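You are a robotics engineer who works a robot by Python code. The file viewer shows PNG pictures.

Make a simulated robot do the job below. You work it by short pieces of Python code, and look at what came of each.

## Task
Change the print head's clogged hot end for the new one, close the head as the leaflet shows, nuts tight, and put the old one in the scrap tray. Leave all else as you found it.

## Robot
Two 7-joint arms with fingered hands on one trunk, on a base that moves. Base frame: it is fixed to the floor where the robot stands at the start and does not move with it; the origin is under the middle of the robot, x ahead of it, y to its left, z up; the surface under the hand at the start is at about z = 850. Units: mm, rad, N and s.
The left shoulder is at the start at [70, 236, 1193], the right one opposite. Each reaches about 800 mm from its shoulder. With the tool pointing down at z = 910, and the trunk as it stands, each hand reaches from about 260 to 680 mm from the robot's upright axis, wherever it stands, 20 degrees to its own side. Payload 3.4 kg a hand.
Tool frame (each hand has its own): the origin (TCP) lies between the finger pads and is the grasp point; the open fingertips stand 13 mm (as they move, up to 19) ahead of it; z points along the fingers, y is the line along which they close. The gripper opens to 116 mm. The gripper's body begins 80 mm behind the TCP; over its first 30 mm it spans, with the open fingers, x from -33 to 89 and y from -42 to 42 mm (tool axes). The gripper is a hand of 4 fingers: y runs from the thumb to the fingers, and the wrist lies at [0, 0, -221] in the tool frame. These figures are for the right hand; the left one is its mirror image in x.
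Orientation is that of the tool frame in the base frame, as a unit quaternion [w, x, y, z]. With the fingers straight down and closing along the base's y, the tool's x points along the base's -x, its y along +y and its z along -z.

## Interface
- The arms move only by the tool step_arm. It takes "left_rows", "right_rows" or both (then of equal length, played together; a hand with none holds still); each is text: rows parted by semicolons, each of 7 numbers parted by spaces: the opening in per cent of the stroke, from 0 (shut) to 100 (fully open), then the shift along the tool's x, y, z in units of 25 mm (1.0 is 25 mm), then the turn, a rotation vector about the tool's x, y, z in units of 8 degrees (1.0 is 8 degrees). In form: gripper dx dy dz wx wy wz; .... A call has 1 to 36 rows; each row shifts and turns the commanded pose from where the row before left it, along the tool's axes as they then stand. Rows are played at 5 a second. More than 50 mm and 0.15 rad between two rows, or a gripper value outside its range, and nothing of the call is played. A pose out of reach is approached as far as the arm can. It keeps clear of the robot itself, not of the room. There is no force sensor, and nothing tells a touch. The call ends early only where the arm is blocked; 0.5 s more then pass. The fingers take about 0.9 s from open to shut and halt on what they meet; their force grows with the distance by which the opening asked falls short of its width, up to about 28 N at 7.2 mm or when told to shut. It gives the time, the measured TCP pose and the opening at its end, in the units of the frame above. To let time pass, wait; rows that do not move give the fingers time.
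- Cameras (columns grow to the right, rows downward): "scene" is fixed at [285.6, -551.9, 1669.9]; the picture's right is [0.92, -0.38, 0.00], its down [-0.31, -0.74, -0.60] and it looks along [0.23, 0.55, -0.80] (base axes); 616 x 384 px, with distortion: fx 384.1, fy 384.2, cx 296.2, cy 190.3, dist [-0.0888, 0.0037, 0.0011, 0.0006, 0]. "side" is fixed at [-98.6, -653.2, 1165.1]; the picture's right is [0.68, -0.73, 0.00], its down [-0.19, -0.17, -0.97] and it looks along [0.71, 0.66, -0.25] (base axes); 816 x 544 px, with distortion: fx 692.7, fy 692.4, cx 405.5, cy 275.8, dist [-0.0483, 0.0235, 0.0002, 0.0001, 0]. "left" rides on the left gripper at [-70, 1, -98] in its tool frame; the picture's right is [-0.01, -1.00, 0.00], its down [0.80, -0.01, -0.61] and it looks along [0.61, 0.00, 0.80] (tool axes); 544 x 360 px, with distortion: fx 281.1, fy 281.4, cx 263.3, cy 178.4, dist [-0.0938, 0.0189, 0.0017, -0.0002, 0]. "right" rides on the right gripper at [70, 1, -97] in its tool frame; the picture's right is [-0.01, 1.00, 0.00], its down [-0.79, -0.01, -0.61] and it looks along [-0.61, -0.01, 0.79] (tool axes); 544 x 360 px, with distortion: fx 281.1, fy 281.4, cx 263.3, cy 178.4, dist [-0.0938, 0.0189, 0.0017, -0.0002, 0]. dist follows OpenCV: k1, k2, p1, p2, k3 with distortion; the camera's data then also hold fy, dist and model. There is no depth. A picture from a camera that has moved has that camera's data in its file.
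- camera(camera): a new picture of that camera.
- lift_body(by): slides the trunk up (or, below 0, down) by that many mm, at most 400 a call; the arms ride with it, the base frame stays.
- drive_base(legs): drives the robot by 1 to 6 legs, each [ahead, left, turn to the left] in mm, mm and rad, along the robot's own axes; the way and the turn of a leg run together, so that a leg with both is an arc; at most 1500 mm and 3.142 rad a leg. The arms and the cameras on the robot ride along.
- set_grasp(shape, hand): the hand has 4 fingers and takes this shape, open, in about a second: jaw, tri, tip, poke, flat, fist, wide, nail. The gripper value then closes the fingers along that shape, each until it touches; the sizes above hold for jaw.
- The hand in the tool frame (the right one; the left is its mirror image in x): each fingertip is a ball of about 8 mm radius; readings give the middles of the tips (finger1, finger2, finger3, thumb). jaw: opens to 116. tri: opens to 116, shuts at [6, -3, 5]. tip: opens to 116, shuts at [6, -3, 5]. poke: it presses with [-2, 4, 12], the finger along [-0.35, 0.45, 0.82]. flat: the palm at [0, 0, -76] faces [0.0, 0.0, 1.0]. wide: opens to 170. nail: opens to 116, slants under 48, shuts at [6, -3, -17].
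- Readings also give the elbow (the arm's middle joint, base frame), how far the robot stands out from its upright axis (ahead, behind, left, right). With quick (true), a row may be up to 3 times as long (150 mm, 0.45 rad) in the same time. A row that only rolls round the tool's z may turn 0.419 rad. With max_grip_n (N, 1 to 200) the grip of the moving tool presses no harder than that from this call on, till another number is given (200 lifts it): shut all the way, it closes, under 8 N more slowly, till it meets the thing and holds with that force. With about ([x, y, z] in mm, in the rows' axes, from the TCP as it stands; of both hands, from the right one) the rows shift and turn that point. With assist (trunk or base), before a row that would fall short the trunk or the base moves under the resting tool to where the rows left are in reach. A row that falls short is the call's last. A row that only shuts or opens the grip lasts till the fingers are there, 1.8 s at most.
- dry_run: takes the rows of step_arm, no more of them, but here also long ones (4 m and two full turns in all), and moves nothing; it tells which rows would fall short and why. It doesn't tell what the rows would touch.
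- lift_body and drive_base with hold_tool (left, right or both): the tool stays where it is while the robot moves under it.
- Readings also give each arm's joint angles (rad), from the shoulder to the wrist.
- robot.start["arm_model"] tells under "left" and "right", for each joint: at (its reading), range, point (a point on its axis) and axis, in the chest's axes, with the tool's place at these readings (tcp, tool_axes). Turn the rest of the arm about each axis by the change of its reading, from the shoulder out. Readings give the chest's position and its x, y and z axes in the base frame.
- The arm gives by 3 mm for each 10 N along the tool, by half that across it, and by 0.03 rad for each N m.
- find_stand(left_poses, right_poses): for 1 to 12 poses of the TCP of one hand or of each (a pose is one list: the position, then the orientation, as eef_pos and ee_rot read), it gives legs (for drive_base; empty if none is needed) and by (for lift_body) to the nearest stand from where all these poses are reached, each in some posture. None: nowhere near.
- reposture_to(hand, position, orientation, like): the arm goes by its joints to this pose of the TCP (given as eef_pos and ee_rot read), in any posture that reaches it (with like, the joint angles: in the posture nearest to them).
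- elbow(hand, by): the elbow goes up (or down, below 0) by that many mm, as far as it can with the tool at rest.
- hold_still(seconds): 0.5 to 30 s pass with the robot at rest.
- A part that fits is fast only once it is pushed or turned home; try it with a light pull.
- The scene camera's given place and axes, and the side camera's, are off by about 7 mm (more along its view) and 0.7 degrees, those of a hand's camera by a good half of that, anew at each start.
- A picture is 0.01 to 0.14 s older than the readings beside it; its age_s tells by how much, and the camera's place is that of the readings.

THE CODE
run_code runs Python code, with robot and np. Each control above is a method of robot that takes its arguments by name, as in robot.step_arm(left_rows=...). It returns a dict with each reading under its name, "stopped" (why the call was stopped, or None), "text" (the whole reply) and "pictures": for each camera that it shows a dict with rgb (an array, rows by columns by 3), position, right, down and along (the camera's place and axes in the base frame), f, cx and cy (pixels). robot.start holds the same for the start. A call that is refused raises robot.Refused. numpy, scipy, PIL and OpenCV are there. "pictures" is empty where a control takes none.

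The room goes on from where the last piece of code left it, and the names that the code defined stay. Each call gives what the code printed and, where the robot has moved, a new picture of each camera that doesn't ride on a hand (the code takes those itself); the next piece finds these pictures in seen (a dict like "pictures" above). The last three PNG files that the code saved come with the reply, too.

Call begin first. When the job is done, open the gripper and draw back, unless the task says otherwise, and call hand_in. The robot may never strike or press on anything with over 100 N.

Request:
begin()

```text
The code runs in /workdir/runs/start0.
time_s: 0.0
left_eef_pos: [405.2, 367.1, 1064.7]
left_ee_rot: [0.0, 0.0, 1.0, -0.002]
left_opening: 115.9
left_shape: jaw
left_fingertips: [[-18.6, 66.0, 5.5], [18.9, 66.1, 4.9], [19.1, -66.4, 5.0], [-19.5, -65.9, 5.8]]
left_joint angles: [0.941, 1.285, -0.553, 1.962, 1.564, -2.009, 2.157]
left_elbow: [159.6, 495.1, 1156.7]
right_eef_pos: [410.6, -21.3, 1045.7]
right_ee_rot: [-0.001, 0.0, 1.0, -0.001]
right_opening: 116.2
right_shape: jaw
right_fingertips: [[19.6, 66.1, 5.1], [-18.3, 65.9, 5.5], [-18.9, -65.8, 5.5], [18.9, -65.9, 4.2]]
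right_joint angles: [1.333, 0.293, -1.093, 1.789, 1.417, -2.012, -0.164]
right_elbow: [334.6, -292.1, 1144.2]
trunk travel left (down, up): [-700.0, 240.0]
robot x, y, heading: [0.1, 2.8, 0.001]
stands out: [502.0, 263.0, 567.0, 354.0]
chest position: [3.6, 1.3, 1192.1]
chest axes: [[1.0, 0.0, -0.0026], [0.0, 1.0, -0.0013], [0.0026, 0.0013, 1.0]]
at 0 s; pictures: scene, side
```

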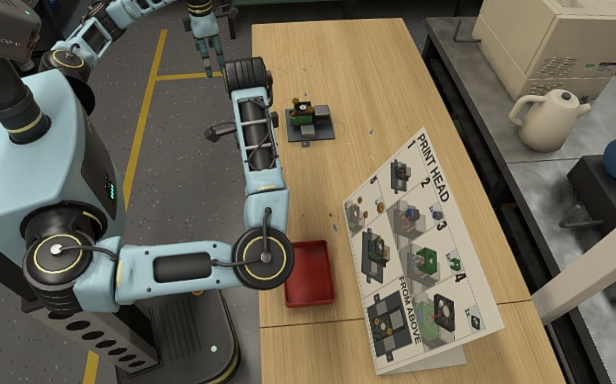

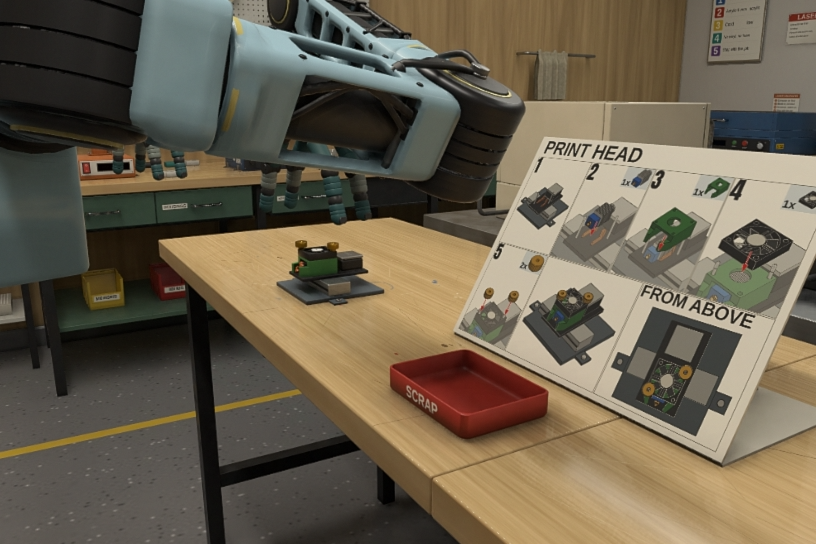

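```python
from PIL import Image
import cv2
print(robot.start.keys())
print(robot.start['arm_model'])
def save(rgb,name,s=1):
    im=Image.fromarray(np.asarray(rgb).astype(np.uint8))
    if s!=1: im=im.resize((int(im.width*s),int(im.height*s)),Image.LANCZOS)
    im.save(name)
r=robot.camera(camera='right'); print(r['text']); print({k:v for k,v in r['pictures']['right'].items() if k!='rgb'})
save(r['pictures']['right']['rgb'],'r.png',2)
l=robot.camera(camera='left')
save(l['pictures']['left']['rgb'],'l.png',2)
s=robot.start['pictures']['side']['rgb']
save(s[120:480,440:816],'leaf.png',3.5)
```

```text
dict_keys(['stopped', 'text', 'time_s', 'left_eef_pos', 'left_ee_rot', 'left_opening', 'left_shape', 'left_fingertips', 'left_joint angles', 'left_elbow', 'right_eef_pos', 'right_ee_rot', 'right_opening', 'right_shape', 'right_fingertips', 'right_joint angles', 'right_elbow', 'trunk travel left (down, up)', 'robot x, y, heading', 'stands out', 'chest position', 'chest axes', 'pictures', 'arm_model'])
{'left': {'at': [0.94126, 1.28491, -0.55344, 1.96105, 1.56416, -2.00818, 2.15793], 'range': [[-1.15192, 2.96706], [-0.40143, 2.56563], [-2.56563, 2.56563], [0.03491, 2.51327], [-2.86234, 2.86234], [-2.00713, 2.00713], [-3.00197, 3.00197]], 'point': [[66.9, 167.7, 0.5], [66.9, 234.6, 0.6], [85.7, 313.3, -12.9], [155.4, 492.8, -33.1], [244.5, 467.8, 8.2], [399.7, 364.0, 96.1], [400.0, 364.1, 41.1]], 'axis': [[0.0, -1.0, -0.0013], [0.5867, -0.001, 0.8098], [-0.2284, -0.9596, 0.1643], [0.3525, -0.2388, -0.9048], [-0.7524, 0.5026, -0.4258], [-0.5541, -0.8325, -0.0036], [-0.004, -0.0016, 1.0]], 'slides': [False, False, False, False, False, False, False], 'tcp': [400.6, 364.4, -125.4], 'tool_axes': [[-1.0, 0.0001, -0.004], [0.0001, 1.0, 0.0016], [0.004, 0.0016, -1.0]]}, 'right': {'at':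 [1.33273, 0.29269, -1.09188, 1.78931, 1.41756, -2.01167, -0.16458], 'range': [[-1.15192, 2.96706], [-0.40143, 2.56563], [-2.56563, 2.56563], [0.03491, 2.51327], [-2.86234, 2.86234], [-2.00713, 2.00713], [-3.00197, 3.00197]], 'point': [[66.9, -170.7, 0.0], [66.9, -237.6, 0.0], [143.3, -261.3, -18.4], [331.8, -292.1, -50.1], [374.3, -208.3, -12.3], [404.5, -24.3, 76.2], [404.7, -24.2, 21.2]], 'axis': [[0.0, -1.0, -0.0013], [-0.2333, 0.0012, -0.9724], [0.931, -0.2883, -0.2237], [0.0777, -0.4423, 0.8935], [0.1463, 0.8916, 0.4286], [0.9865, -0.1637, 0.004], [0.0043, 0.0014, -1.0]], 'slides': [False, False, False, False, False, False, False], 'tcp': [405.4, -24.0, -145.2], 'tool_axes': [[-1.0, 0.0, -0.0043], [0.0, 1.0, 0.0014], [0.0043, 0.0014, -1.0]]}}
taken
{'position': array([ 340.6,  -20. , 1143. ]), 'right': array([ 9.6e-03,  1.0e+00, -4.0e-04]), 'down': array([ 0.7971, -0.0074,  0.6039]), 'along': array([ 0.6038, -0.0061, -0.7971]), 'f': 281.1, 'cx': 263.3, 'cy': 178.4, 'fy': 281.4, 'dist': array([-0.0938,  0.0189,  0.0017, -0.0002,  0.    ]), 'model': 'radial', 'age_s': 0.124}
at 0 s; pictures: r.png, l.png, leaf.png
```

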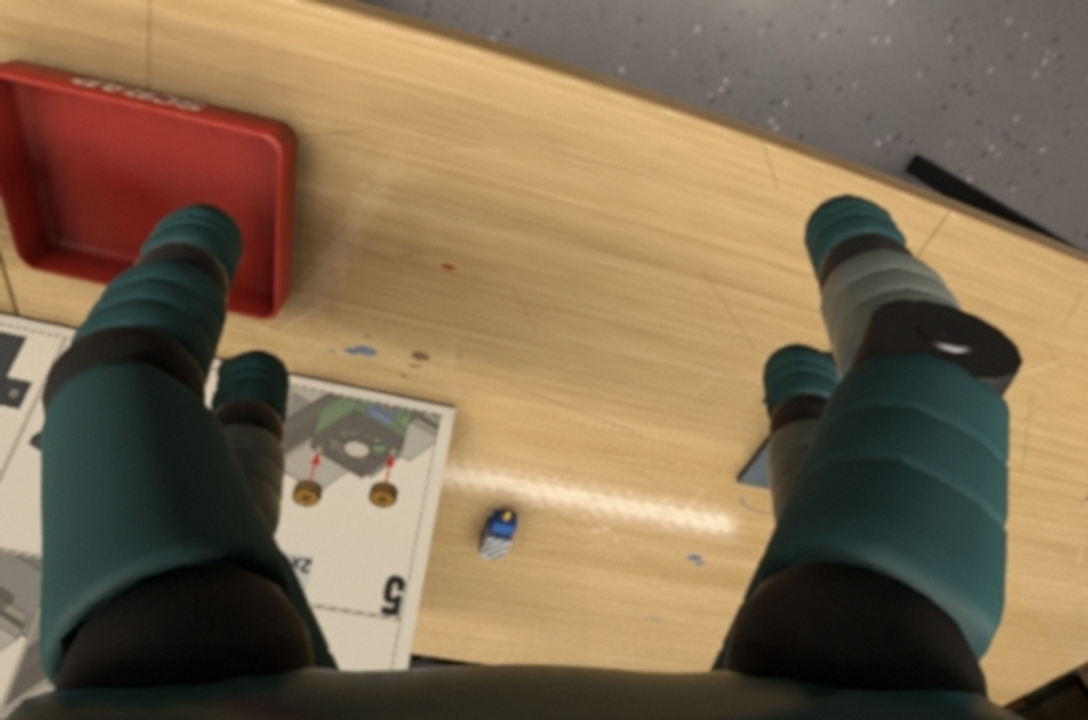

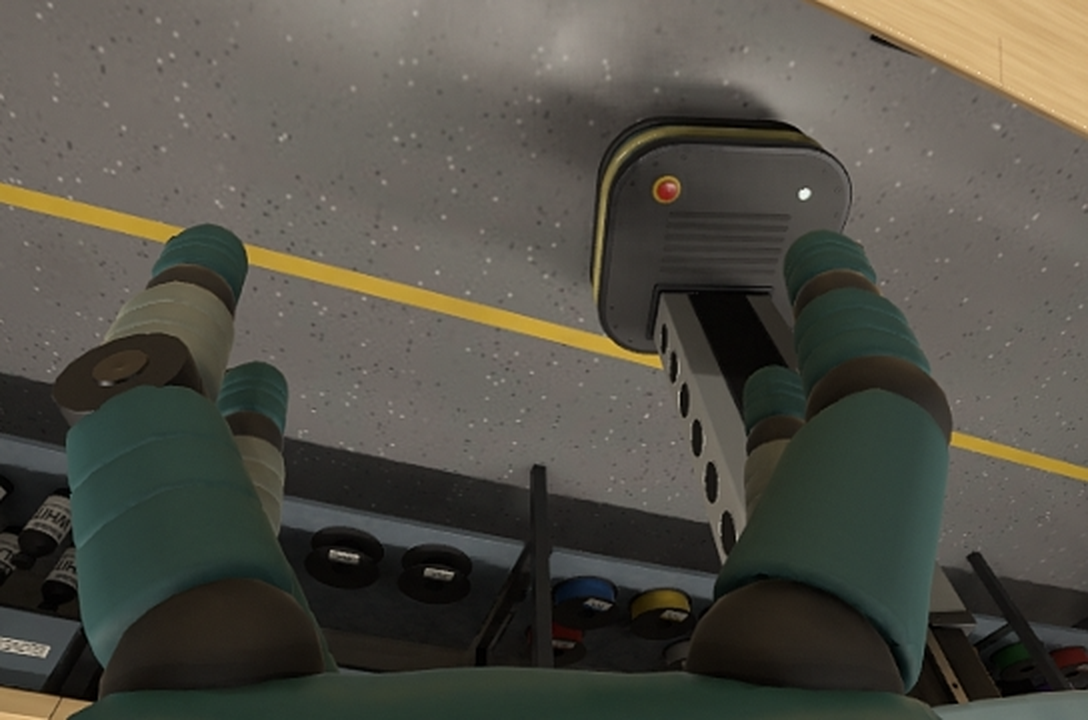

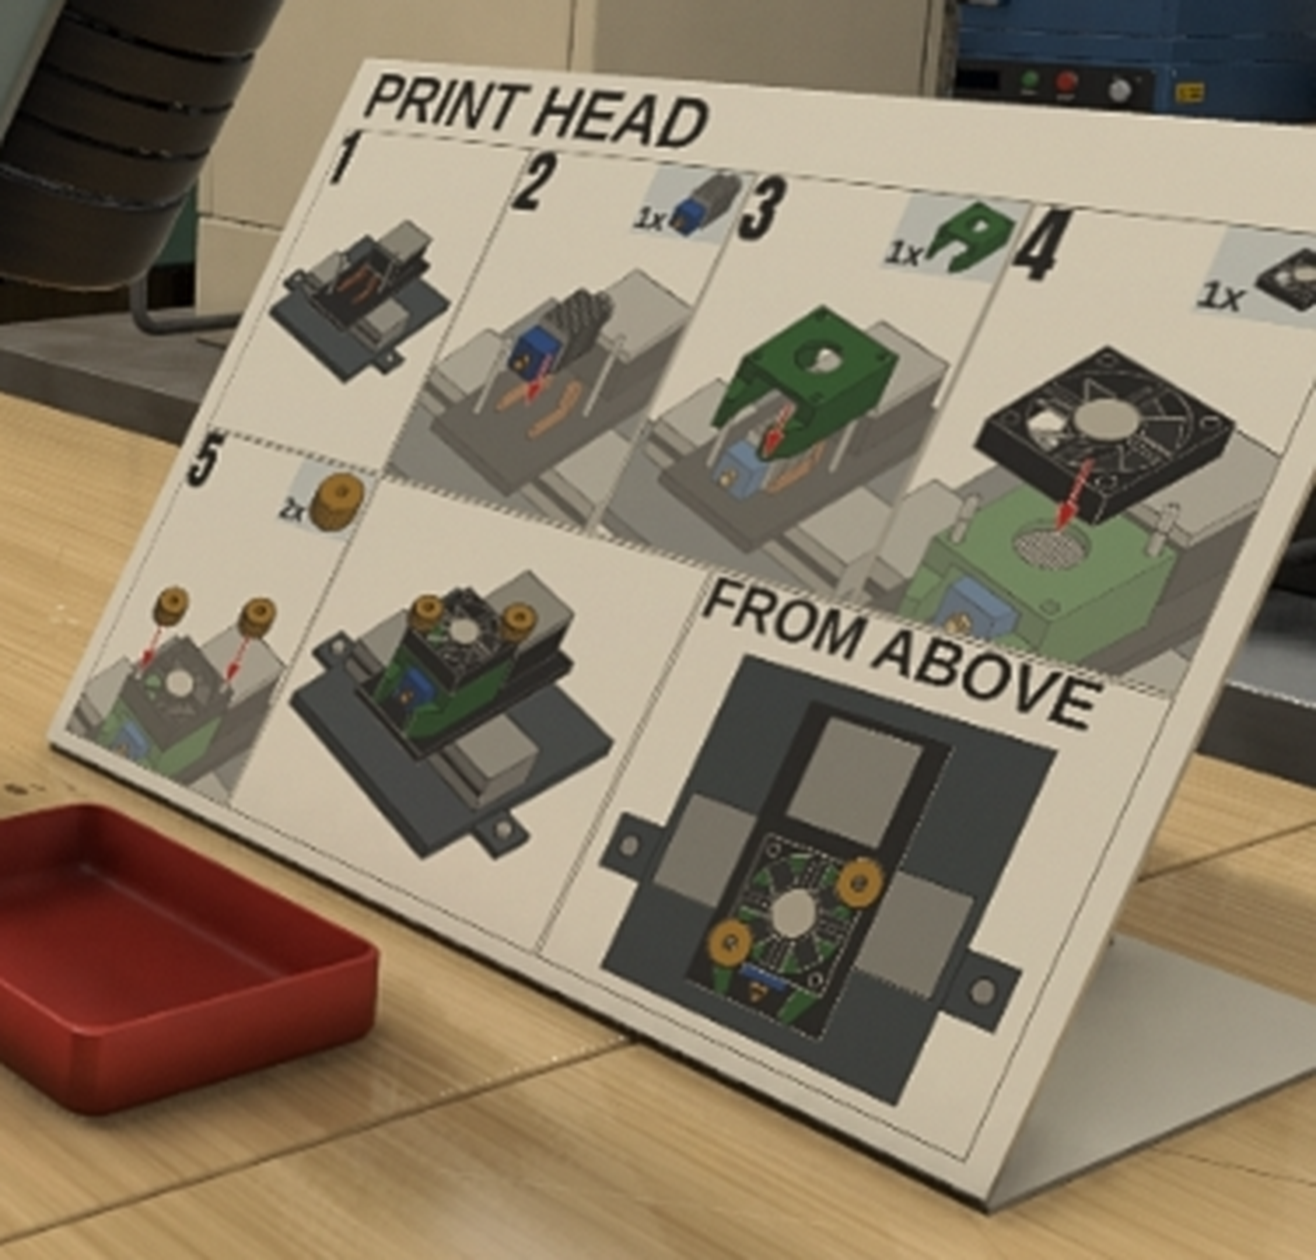

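```python
import time
from scipy.spatial.transform import Rotation as Rot
np.set_printoptions(precision=2,suppress=True,linewidth=150)
def q2R(q): return Rot.from_quat([q[1],q[2],q[3],q[0]]).as_matrix()
def R2q(R):
    q=Rot.from_matrix(R).as_quat(); return [float(q[3]),float(q[0]),float(q[1]),float(q[2])]
def camR(p):
    M=np.array([p['right'],p['down'],p['along']],float)
    U,S,Vt=np.linalg.svd(M); return U@Vt
def Kd(p):
    return np.array([[p['f'],0,p['cx']],[0,p.get('fy',p['f']),p['cy']],[0,0,1.]]),np.array(p.get('dist',[0]*5),float)
def ray(p,uv):
    K,d=Kd(p)
    n=cv2.undistortPointsIter(np.array([[uv]],float),K,d,None,None,(3,50,1e-9))[0,0]
    v=camR(p).T@np.array([n[0],n[1],1.]); return np.array(p['position'],float),v/np.linalg.norm(v)
def onz(p,uv,z):
    o,v=ray(p,uv); return o+v*(z-o[2])/v[2]
def proj(p,X):
    K,d=Kd(p); X=np.atleast_2d(np.array(X,float))
    Y=(X-np.array(p['position']))@camR(p).T
    return cv2.projectPoints(Y.reshape(-1,1,3),np.zeros(3),np.zeros(3),K,d)[0][:,0]
def tri(obs):
    A=np.zeros((3,3));b=np.zeros(3)
    rs=[ray(p,uv) for p,uv in obs]
    for o,v in rs:
        M=np.eye(3)-np.outer(v,v);A+=M;b+=M@o
    X=np.linalg.solve(A,b)
    return X,[float(np.linalg.norm(np.cross(X-o,v))) for o,v in rs]
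def crop(p,box,s,name,grid=0):
    x0,y0,x1,y1=[int(v) for v in box]
    im=Image.fromarray(np.asarray(p['rgb']).astype(np.uint8)).crop((x0,y0,x1,y1)).resize((int((x1-x0)*s),int((y1-y0)*s)),Image.BICUBIC)
    a=np.array(im)
    if grid:
        for x in range((x0//grid+1)*grid,x1,grid):
            u=int((x-x0+.5)*s); cv2.line(a,(u,0),(u,8),(255,255,0),1); cv2.putText(a,str(x),(u-10,20),0,0.4,(255,255,0),1)
        for y in range((y0//grid+1)*grid,y1,grid):
            u=int((y-y0+.5)*s); cv2.line(a,(0,u),(8,u),(255,255,0),1); cv2.putText(a,str(y),(10,u+4),0,0.4,(255,255,0),1)
    if name: Image.fromarray(a).save(name)
    return a
S0=robot.start['pictures']
crop(S0['side'],(265,220,400,320),8,'a.png',10)
crop(S0['scene'],(275,85,345,155),12,'b.png',10)
print(tri([(S0['side'],(300,245)),(S0['scene'],(296,102))]))
print(onz(r['pictures']['right'],(250,267),855))
print(onz(S0['scene'],(310,125),850), onz(S0['scene'],(308,272),860))
```

```text
(array([625.22, 265.69, 918.91]), [2.9239169793257695, 2.9239169793258073])
[747.92 -46.71 855.  ]
[653.59 228.66 850.  ] [ 452.66 -217.68  860.  ]
at 0 s; pictures: a.png, b.png
```

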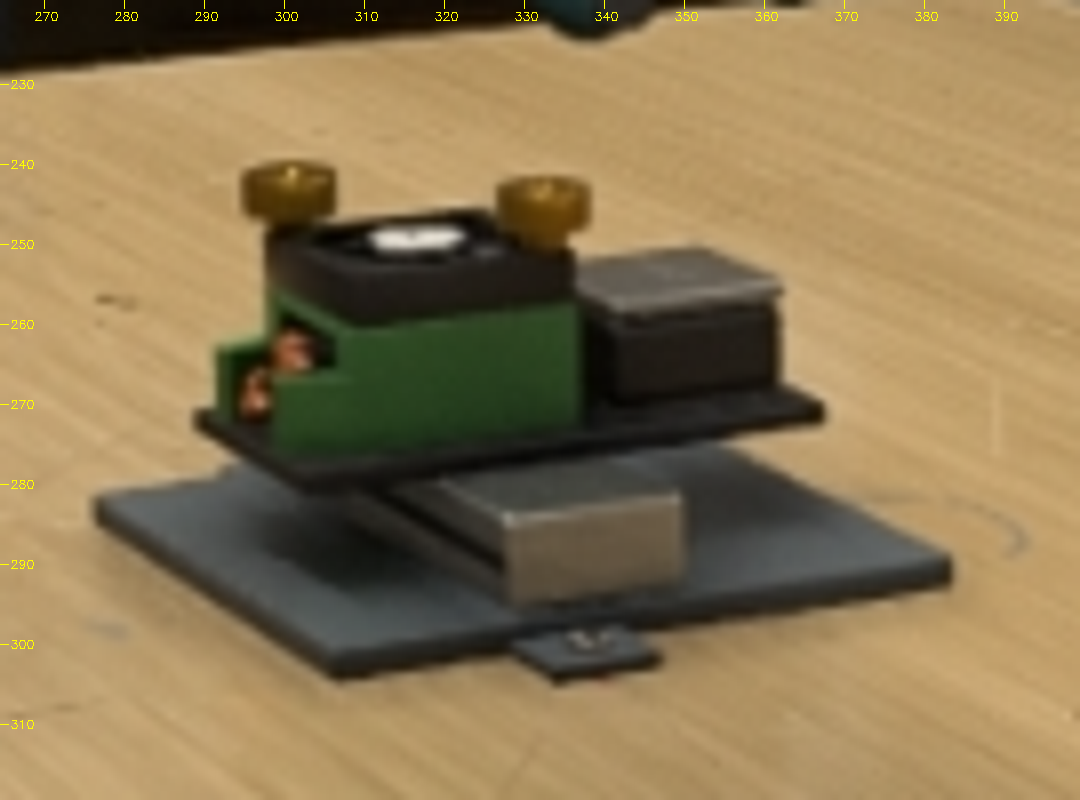

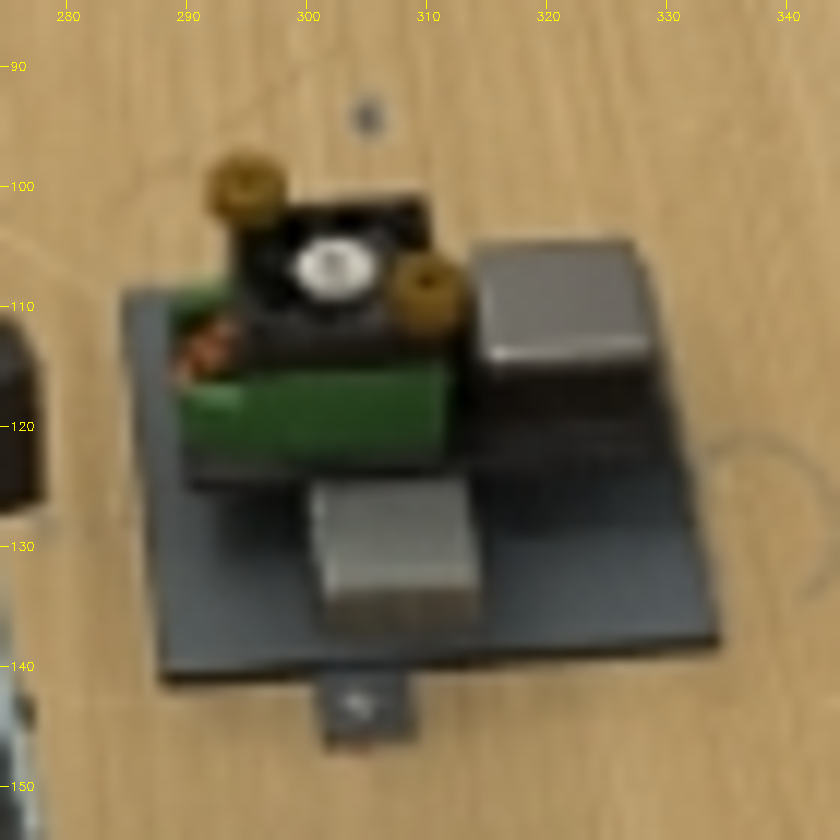

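```python
sc=S0['scene']; sd=S0['side']
for n,uv in dict(cornerFL=(251,24),cornerFR=(402,18),edge1=(259,326),edge2=(261,380),leafBL=(343,201),leafBR=(377,374),tray1=(290,243),tray2=(327,241),tray3=(334,302),tray4=(286,305)).items():
    print(n,onz(sc,uv,850))
print('leaf top L',tri([(sc,(424,127)),(sd,(545,137))]))
print('table corner',tri([(sc,(251,24)),(sd,(159,240))]))
print('leaf BL',tri([(sc,(343,201)),(sd,(454,332))]))
print('leaf BR',tri([(sc,(377,374)),(sd,(722,464))]))
print('nutA',tri([(sc,(294.5,99.5)),(sd,(300.5,241))]))
print('nutB',tri([(sc,(310,108)),(sd,(332.5,243))]))
print('base corner',tri([(sc,(288,140.5)),(sd,(306,301))]),tri([(sc,(334,137.5)),(sd,(383,289.5))]))
print('robot base front', onz(sc,(240,350),150), onz(sc,(228,295),150))
print('leg',onz(sd,(65,392),0), onz(sd,(385,500),0))
save(sc['rgb'],'a.png',2)
```

```text
cornerFL [671.01 862.34 850.  ]
cornerFR [1269.71  675.52  850.  ]
edge1 [ 308.66 -288.51  850.  ]
edge2 [ 276.16 -391.96  850.  ]
leafBL [619.02 -64.79 850.  ]
leafBR [ 493.73 -470.62  850.  ]
tray1 [ 444.71 -127.23  850.  ]
tray2 [ 529.81 -156.46  850.  ]
tray3 [ 479.09 -301.37  850.  ]
tray4 [ 378.91 -267.22  850.  ]
leaf top L (array([ 758.86, -120.07, 1110.13]), [5.662206261797383, 5.662206261797409])
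table corner (array([681.19, 879.16, 835.28]), [6.497085118051933, 6.4970851180519515])
leaf BL (array([625.07, -67.46, 842.61]), [7.303601987158893, 7.303601987158795])
leaf BR (array([ 496.59, -478.68,  846.99]), [8.613720421360684, 8.613720421360764])
nutA (array([622.95, 265.3 , 927.43]), [5.823440881978576, 5.823440881978521])
nutB (array([650.14, 214.1 , 926.93]), [5.747939522755094, 5.74793952275518])
base corner (array([570.55, 190.25, 847.44]), [5.196977948151739, 5.196977948151501]) (array([702.08, 148.03, 847.75]), [6.3373810137773035, 6.33738101377705])
robot base front [ 230.04 -123.69  150.  ] [251.96 105.85 150.  ]
leg [ 853.98 2122.6     0.  ] [1194.2   626.58    0.  ]
at 0 s; pictures: a.png
```

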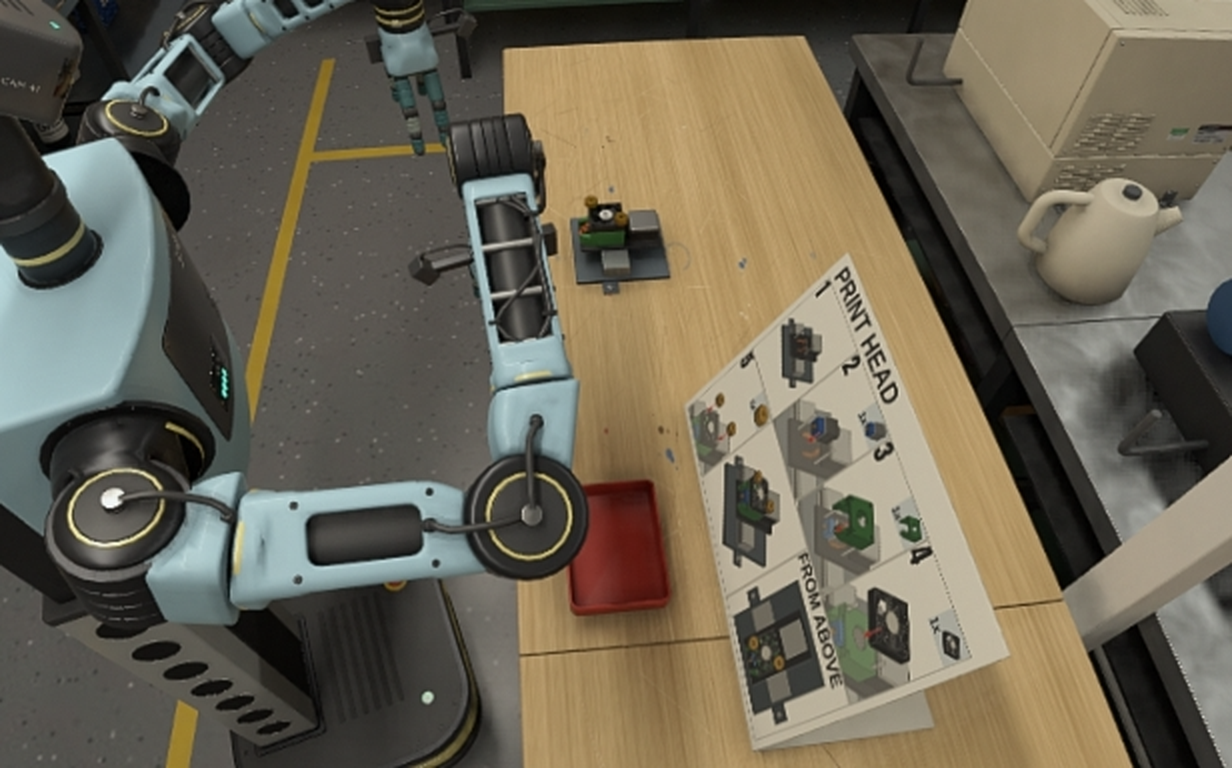

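```python
TH=np.radians(-17.6)
U=np.array([np.cos(TH),np.sin(TH),0]);V=np.array([-np.sin(TH),np.cos(TH),0]);Z=np.array([0,0,1.])
T=np.array([U,V,Z]).T   # table->base
def W(u,v,z): return T@np.array([u,v,z],float)
def uvz(X): return T.T@np.array(X,float)
st=robot.drive_base(legs=[[0,0,float(TH)],[50,300,0]])
print(st['text'])
```

```text
time_s: 3.6
left_eef_pos: [635.4, 507.0, 1063.7]
left_ee_rot: [-0.002, 0.15, 0.989, -0.001]
left_opening: 115.9
left_shape: jaw
left_fingertips: [[-18.6, 66.0, 5.5], [18.9, 66.1, 4.9], [19.1, -66.4, 5.0], [-19.5, -65.9, 5.8]]
left_joint angles: [0.941, 1.285, -0.553, 1.958, 1.566, -2.009, 2.157]
left_elbow: [436.9, 700.2, 1159.1]
right_eef_pos: [525.9, 134.6, 1046.3]
right_ee_rot: [-0.001, 0.15, 0.989, -0.002]
right_opening: 116.2
right_shape: jaw
right_fingertips: [[19.6, 66.1, 5.1], [-18.3, 65.9, 5.5], [-18.9, -65.8, 5.5], [18.9, -65.9, 4.2]]
right_joint angles: [1.333, 0.291, -1.093, 1.787, 1.419, -2.012, -0.166]
right_elbow: [371.4, -100.2, 1144.7]
trunk travel left (down, up): [-700.0, 240.0]
robot x, y, heading: [139.1, 278.2, -0.296]
stands out: [502.0, 263.0, 568.0, 352.0]
chest position: [144.1, 276.6, 1192.6]
chest axes: [[0.955, -0.2967, -0.0027], [0.2967, 0.955, -0.0021], [0.0032, 0.0012, 1.0]]
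at 4 s; pictures: scene, side
```

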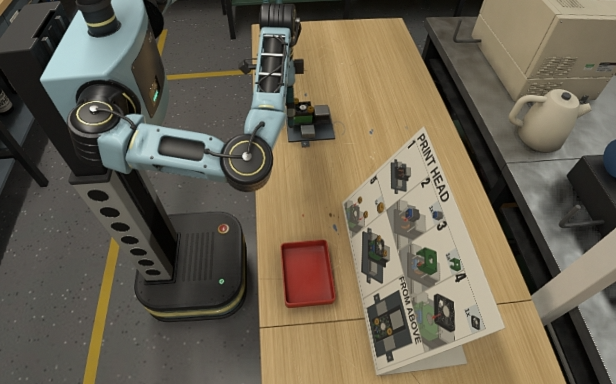

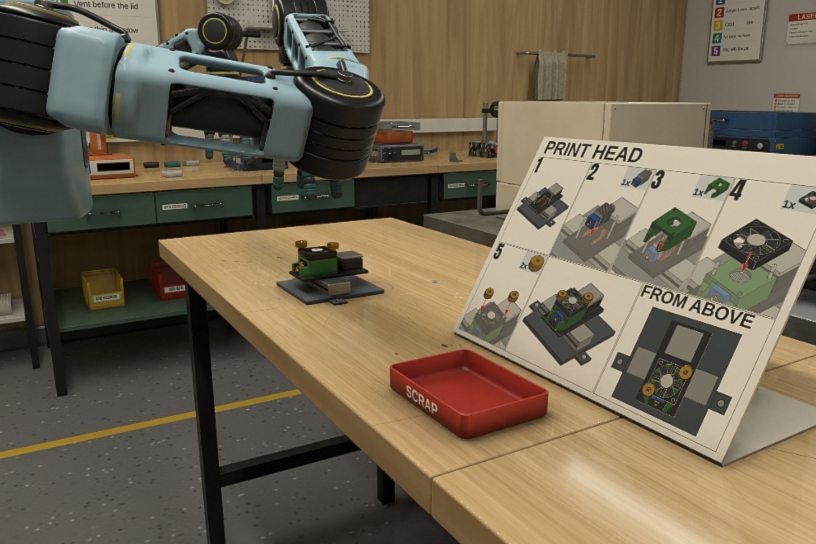

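```python
G={'left':100,'right':100}
def upd(s):
    global st
    st=s
    if s.get('stopped'): print('STOPPED:',s['stopped'])
    return s
def pose(h): return np.array(st[h+'_eef_pos'],float),q2R(st[h+'_ee_rot'])
def Rz(a): return Rot.from_euler('z',a,degrees=True).as_matrix()
def Ry(a): return Rot.from_euler('y',a,degrees=True).as_matrix()
def Rx(a): return Rot.from_euler('x',a,degrees=True).as_matrix()
RD=np.diag([-1.,1,-1])
def down(yaw=0): return T@Rz(yaw)@RD     # yaw about world z, relative to table frame
def mkrows(p0,R0,p1,R1,g,mm=25,deg=7.5,n=None,g0=None):
    rv=Rot.from_matrix(R0.T@R1).as_rotvec()
    if n is None: n=max(1,int(np.ceil(np.linalg.norm(p1-p0)/mm)),int(np.ceil(np.degrees(np.linalg.norm(rv))/deg)))
    rows=[];R=R0.copy()
    for k in range(n):
        d=R.T@(p1-p0)/n
        gg=g if g0 is None else g0+(g-g0)*(k+1)/n
        rows.append([gg,*(d/25),*(np.degrees(rv/n)/8)])
        R=R@Rot.from_rotvec(rv/n).as_matrix()
    return rows
def txt(rows): return '; '.join(' '.join('%.4f'%v for v in r) for r in rows)
def play(h,rows,**kw):
    for i in range(0,len(rows),36):
        s=upd(robot.step_arm(**{h+'_rows':txt(rows[i:i+36])},**kw))
        if s.get('stopped'): break
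    G[h]=rows[-1][0]
    return s
def go(h,p=None,R=None,g=None,mm=25,deg=7.5,**kw):
    p0,R0=pose(h)
    p=p0 if p is None else np.array(p,float); R=R0 if R is None else R
    g=G[h] if g is None else g
    return play(h,mkrows(p0,R0,p,R,g,mm,deg),**kw)
def show(h):
    p,R=pose(h); Rt=T.T@R@RD
    print(h,'uvz',uvz(p),'ypr',Rot.from_matrix(Rt).as_euler('ZYX',degrees=True),'open',st[h+'_opening'],'q',st[h+'_joint angles'],'t',st['time_s'])
def grip(h,g,n=1,**kw): return play(h,[[g,0,0,0,0,0,0]]*n,**kw)
def pic(c): return robot.camera(camera=c)['pictures'][c]
show('left');show('right')
go('right',W(400,100,1040),down(0)); show('right'); print(st['pictures'].keys())
upd(robot.set_grasp(shape='tip',hand='left'))
for g in [100,60,40,30,20,15,10,0]:
    grip('left',g); print(g,st['left_opening'],st['left_fingertips'])
    if g==20: save(pic('left')['rgb'],'a.png',2)
```

```text
left uvz [ 452.36  675.39 1063.7 ] ypr [ 0.35  0.21 -0.15] open 115.9 q [0.941, 1.285, -0.553, 1.958, 1.566, -2.009, 2.157] t 3.6
right uvz [ 460.58  287.32 1046.3 ] ypr [ 0.35  0.08 -0.24] open 116.2 q [1.333, 0.291, -1.093, 1.787, 1.419, -2.012, -0.166] t 3.6
right uvz [ 399.53   97.78 1039.  ] ypr [-0.12 -0.21  0.15] open 116.2 q [1.449, 1.138, -1.201, 2.32, 1.709, -1.791, -0.377] t 6.3
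dict_keys([])
100 115.9 [[-18.6, 66.0, 5.5], [18.9, 66.1, 4.9], [19.1, -66.4, 5.0], [-19.5, -65.9, 5.8]]
60 67.5 [[-18.6, 42.8, 3.3], [19.2, 41.7, 3.9], [18.5, -42.4, 4.1], [-19.0, -42.1, 5.7]]
40 46.1 [[-18.7, 30.3, 4.3], [19.0, 30.8, 4.5], [18.6, -31.9, 3.3], [-18.2, -31.7, 4.5]]
30 34.3 [[-19.6, 24.7, 3.6], [19.0, 25.0, 4.5], [19.2, -24.7, 4.5], [-19.5, -25.3, 3.1]]
20 23.1 [[-19.5, 18.4, 2.9], [19.2, 17.6, 3.5], [18.6, -17.8, 3.1], [-20.0, -18.3, 4.1]]
15 16.7 [[-19.0, 13.9, 3.9], [19.5, 13.4, 3.9], [18.7, -14.1, 4.3], [-18.9, -15.4, 4.0]]
10 12.1 [[-19.3, 12.6, 4.2], [19.7, 13.1, 4.8], [18.6, -12.4, 3.2], [-18.2, -13.2, 4.2]]
0 0.0 [[-19.0, 4.2, 4.3], [18.9, 4.7, 3.7], [19.4, -5.2, 3.9], [-19.0, -5.2, 3.0]]
at 17 s; pictures: scene, side, a.png
```

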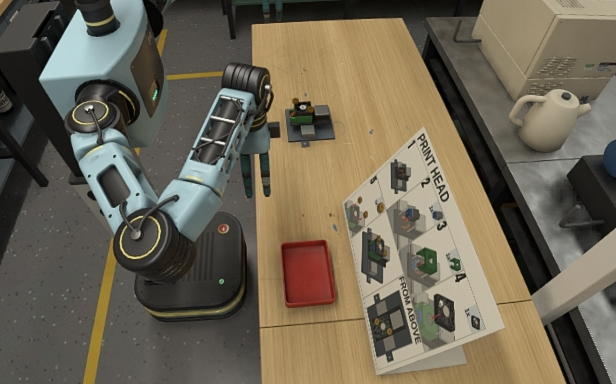

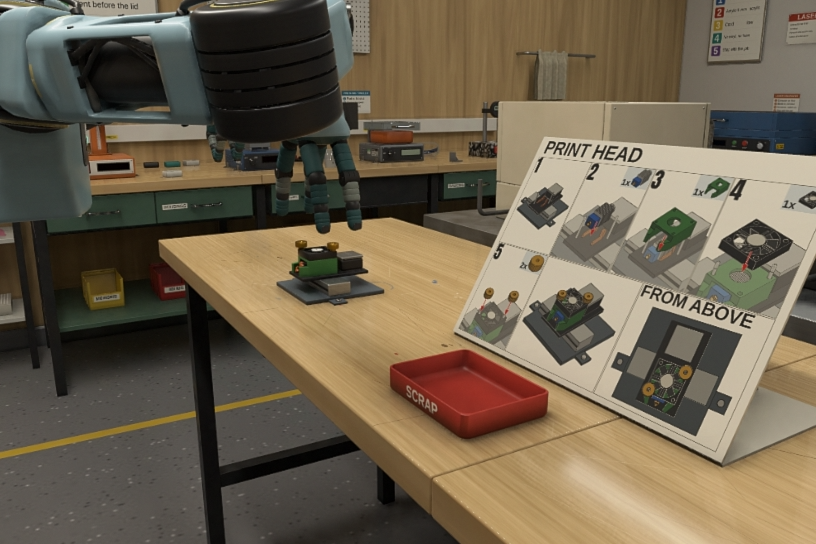

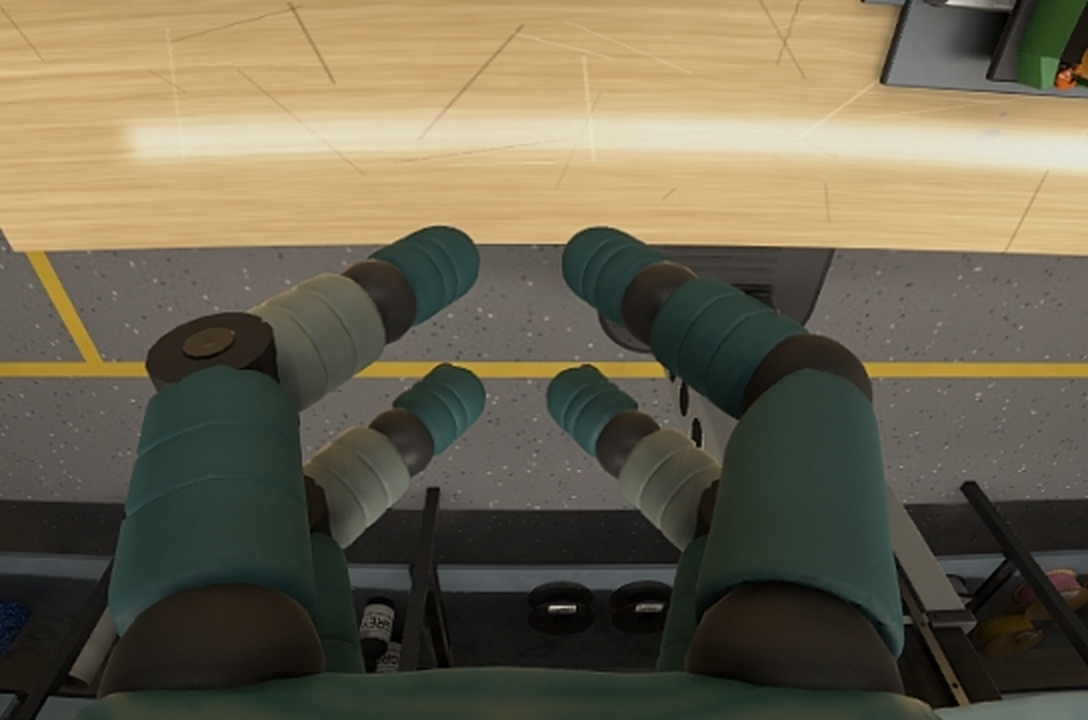

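```python
print(st['left_shape'])
ims=[]
for sh in ['tri','nail']:
    upd(robot.set_grasp(shape=sh,hand='left')); print(sh,st['left_opening'],st['left_fingertips'])
    for g in [60,40,30,20,10,0]:
        grip('left',g); print(g,st['left_opening'],st['left_fingertips'])
        if g in(20,0): ims.append(pic('left')['rgb'])
save(np.vstack([np.hstack(ims[:2]),np.hstack(ims[2:])]),'a.png',1.3)
```

```text
tip
tri 115.5 [[-19.4, 57.8, 6.1], [18.3, 60.8, 7.0], [19.0, -61.5, 6.6], [-19.3, -59.1, 6.7]]
60 69.7 [[-19.0, 42.3, 4.9], [19.4, 42.2, 5.4], [18.7, -43.4, 5.2], [-18.8, -43.4, 4.3]]
40 34.4 [[-19.3, 18.7, 1.6], [19.6, 19.7, 2.4], [19.5, -19.4, 3.3], [-18.5, -24.0, 3.0]]
30 34.4 [[-19.7, 25.1, 3.3], [19.3, 24.1, 4.1], [18.5, -24.5, 3.6], [-19.0, -24.6, 5.3]]
20 23.4 [[-19.0, 18.6, 4.0], [19.5, 18.7, 3.8], [18.8, -19.0, 4.3], [-18.8, -19.0, 5.6]]
10 10.5 [[-18.9, 6.7, 1.4], [19.4, 7.7, 2.5], [19.4, -8.1, 2.2], [-19.0, -9.4, 2.9]]
0 0.0 [[-18.5, 4.2, 4.1], [19.1, 5.1, 3.6], [19.5, -5.7, 4.3], [-18.1, -4.8, 4.5]]
nail 115.1 [[-18.9, 60.4, 6.2], [19.4, 60.8, 5.5], [19.6, -56.4, 8.4], [-18.4, -59.1, 6.4]]
60 70.6 [[-19.0, 42.3, 3.1], [18.3, 42.5, 4.4], [19.1, -41.9, 2.7], [-19.2, -43.0, 3.1]]
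40 45.1 [[-19.0, 26.8, -15.3], [18.4, 27.2, -13.7], [19.6, -27.0, -13.8], [-19.1, -28.1, -13.8]]
30 34.1 [[-19.4, 25.7, -16.2], [18.5, 25.0, -17.3], [18.6, -24.9, -17.3], [-18.8, -25.5, -16.8]]
20 23.3 [[-18.6, 19.0, -17.5], [18.6, 20.4, -17.8], [19.0, -19.6, -17.3], [-18.8, -19.0, -16.9]]
10 11.3 [[-19.5, 13.1, -17.9], [18.5, 12.7, -17.3], [18.7, -13.8, -16.8], [-18.3, -13.3, -17.2]]
0 0.0 [[-18.4, 6.1, -19.6], [18.4, 4.1, -17.7], [18.3, -5.3, -17.8], [-18.7, -3.5, -19.2]]
at 32 s; pictures: scene, side, a.png
```

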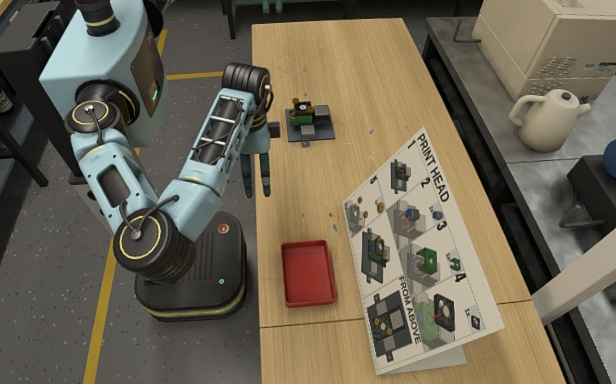

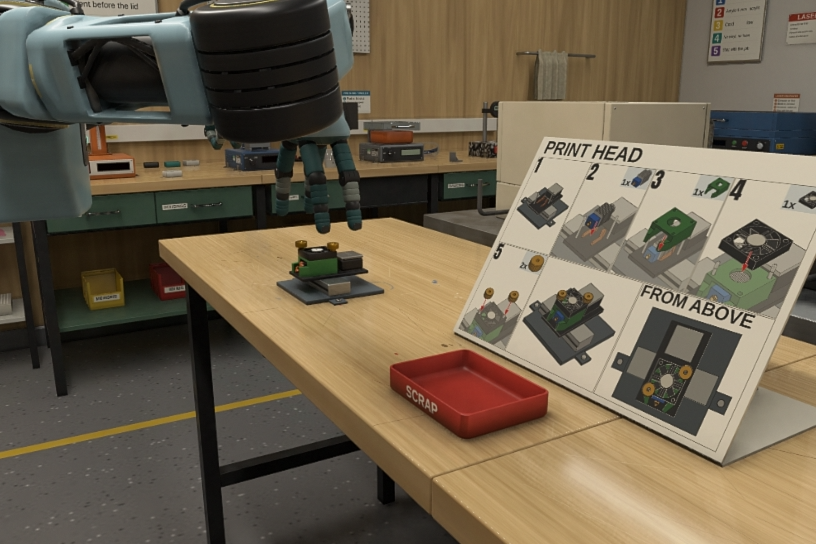

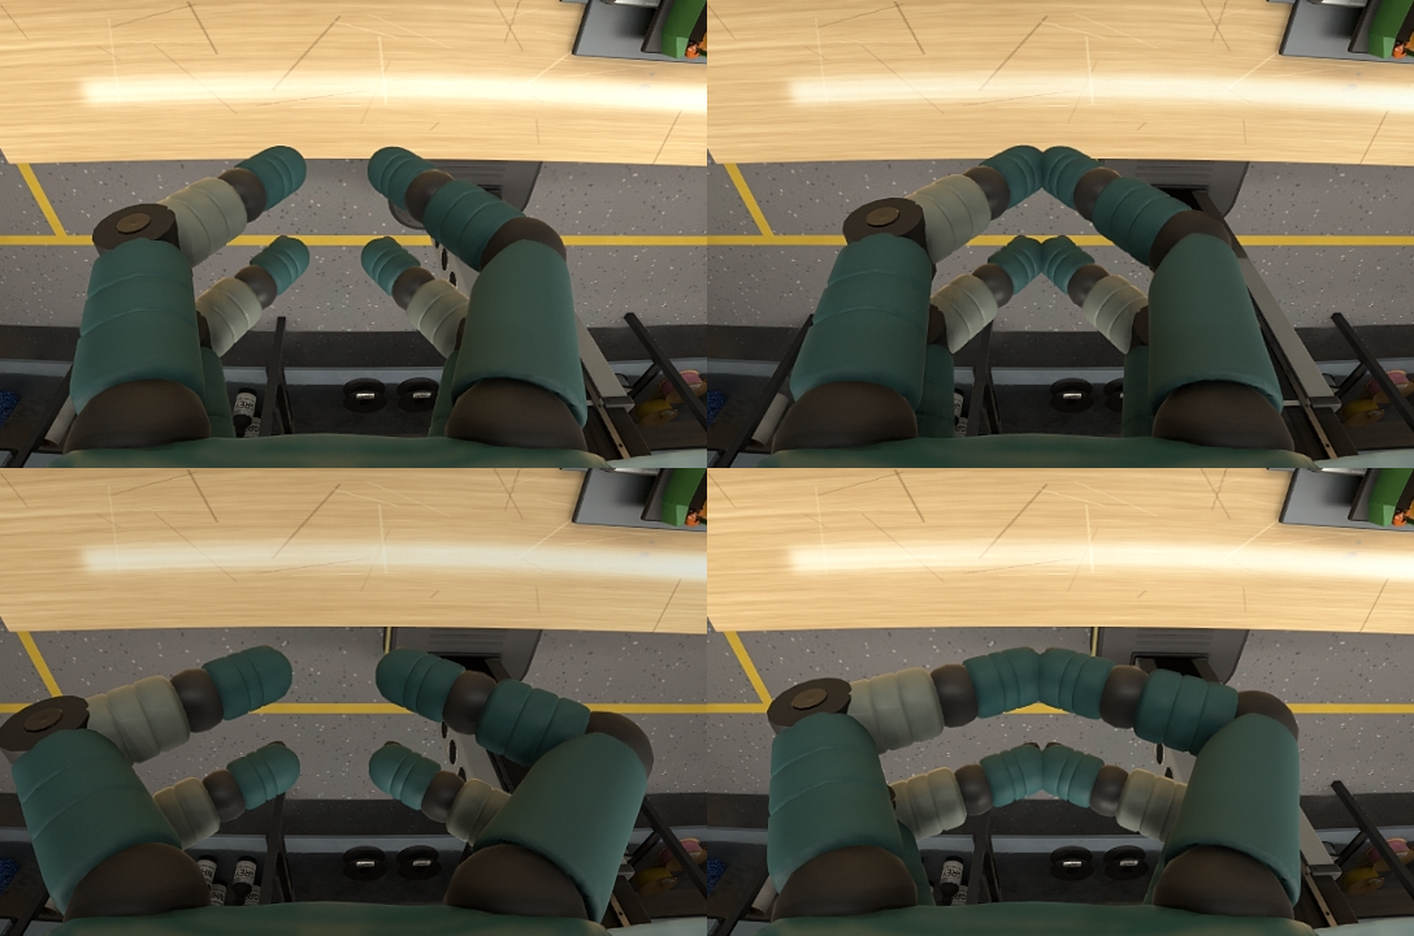

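```python
upd(robot.set_grasp(shape='jaw',hand='left')); grip('left',100,2)
go('left',W(534,421,1030),down(0)); show('left')
go('left',W(534,421,985),down(0)); show('left')
VW={}
VW[0]=pic('left')
for yaw in (-90,-180):
    go('left',W(534,421,985),down(yaw)); show('left'); VW[yaw]=pic('left')
for k,n in zip(VW,'abc'): save(VW[k]['rgb'],n+'.png',2)
```

```text
left uvz [ 535.38  421.62 1029.8 ] ypr [0.24 0.13 0.1 ] open 115.6 q [1.518, 0.567, -1.321, 1.642, 1.543, -1.792, 2.639] t 36.9
left uvz [532.78 421.21 987.5 ] ypr [-0.12 -0.23  0.04] open 115.6 q [1.449, 0.59, -1.377, 1.677, 1.478, -1.702, 2.634] t 37.9
left uvz [535.17 420.61 985.6 ] ypr [-89.9   -0.12  -0.23] open 115.6 q [1.487, 0.586, -1.408, 1.665, 1.511, -1.693, 1.065] t 41.0
left uvz [533.31 420.86 983.8 ] ypr [179.88  -0.08   0.24] open 115.6 q [1.475, 0.595, -1.403, 1.677, 1.504, -1.686, -0.511] t 44.1
at 44 s; pictures: scene, side, a.png, b.png, c.png
```

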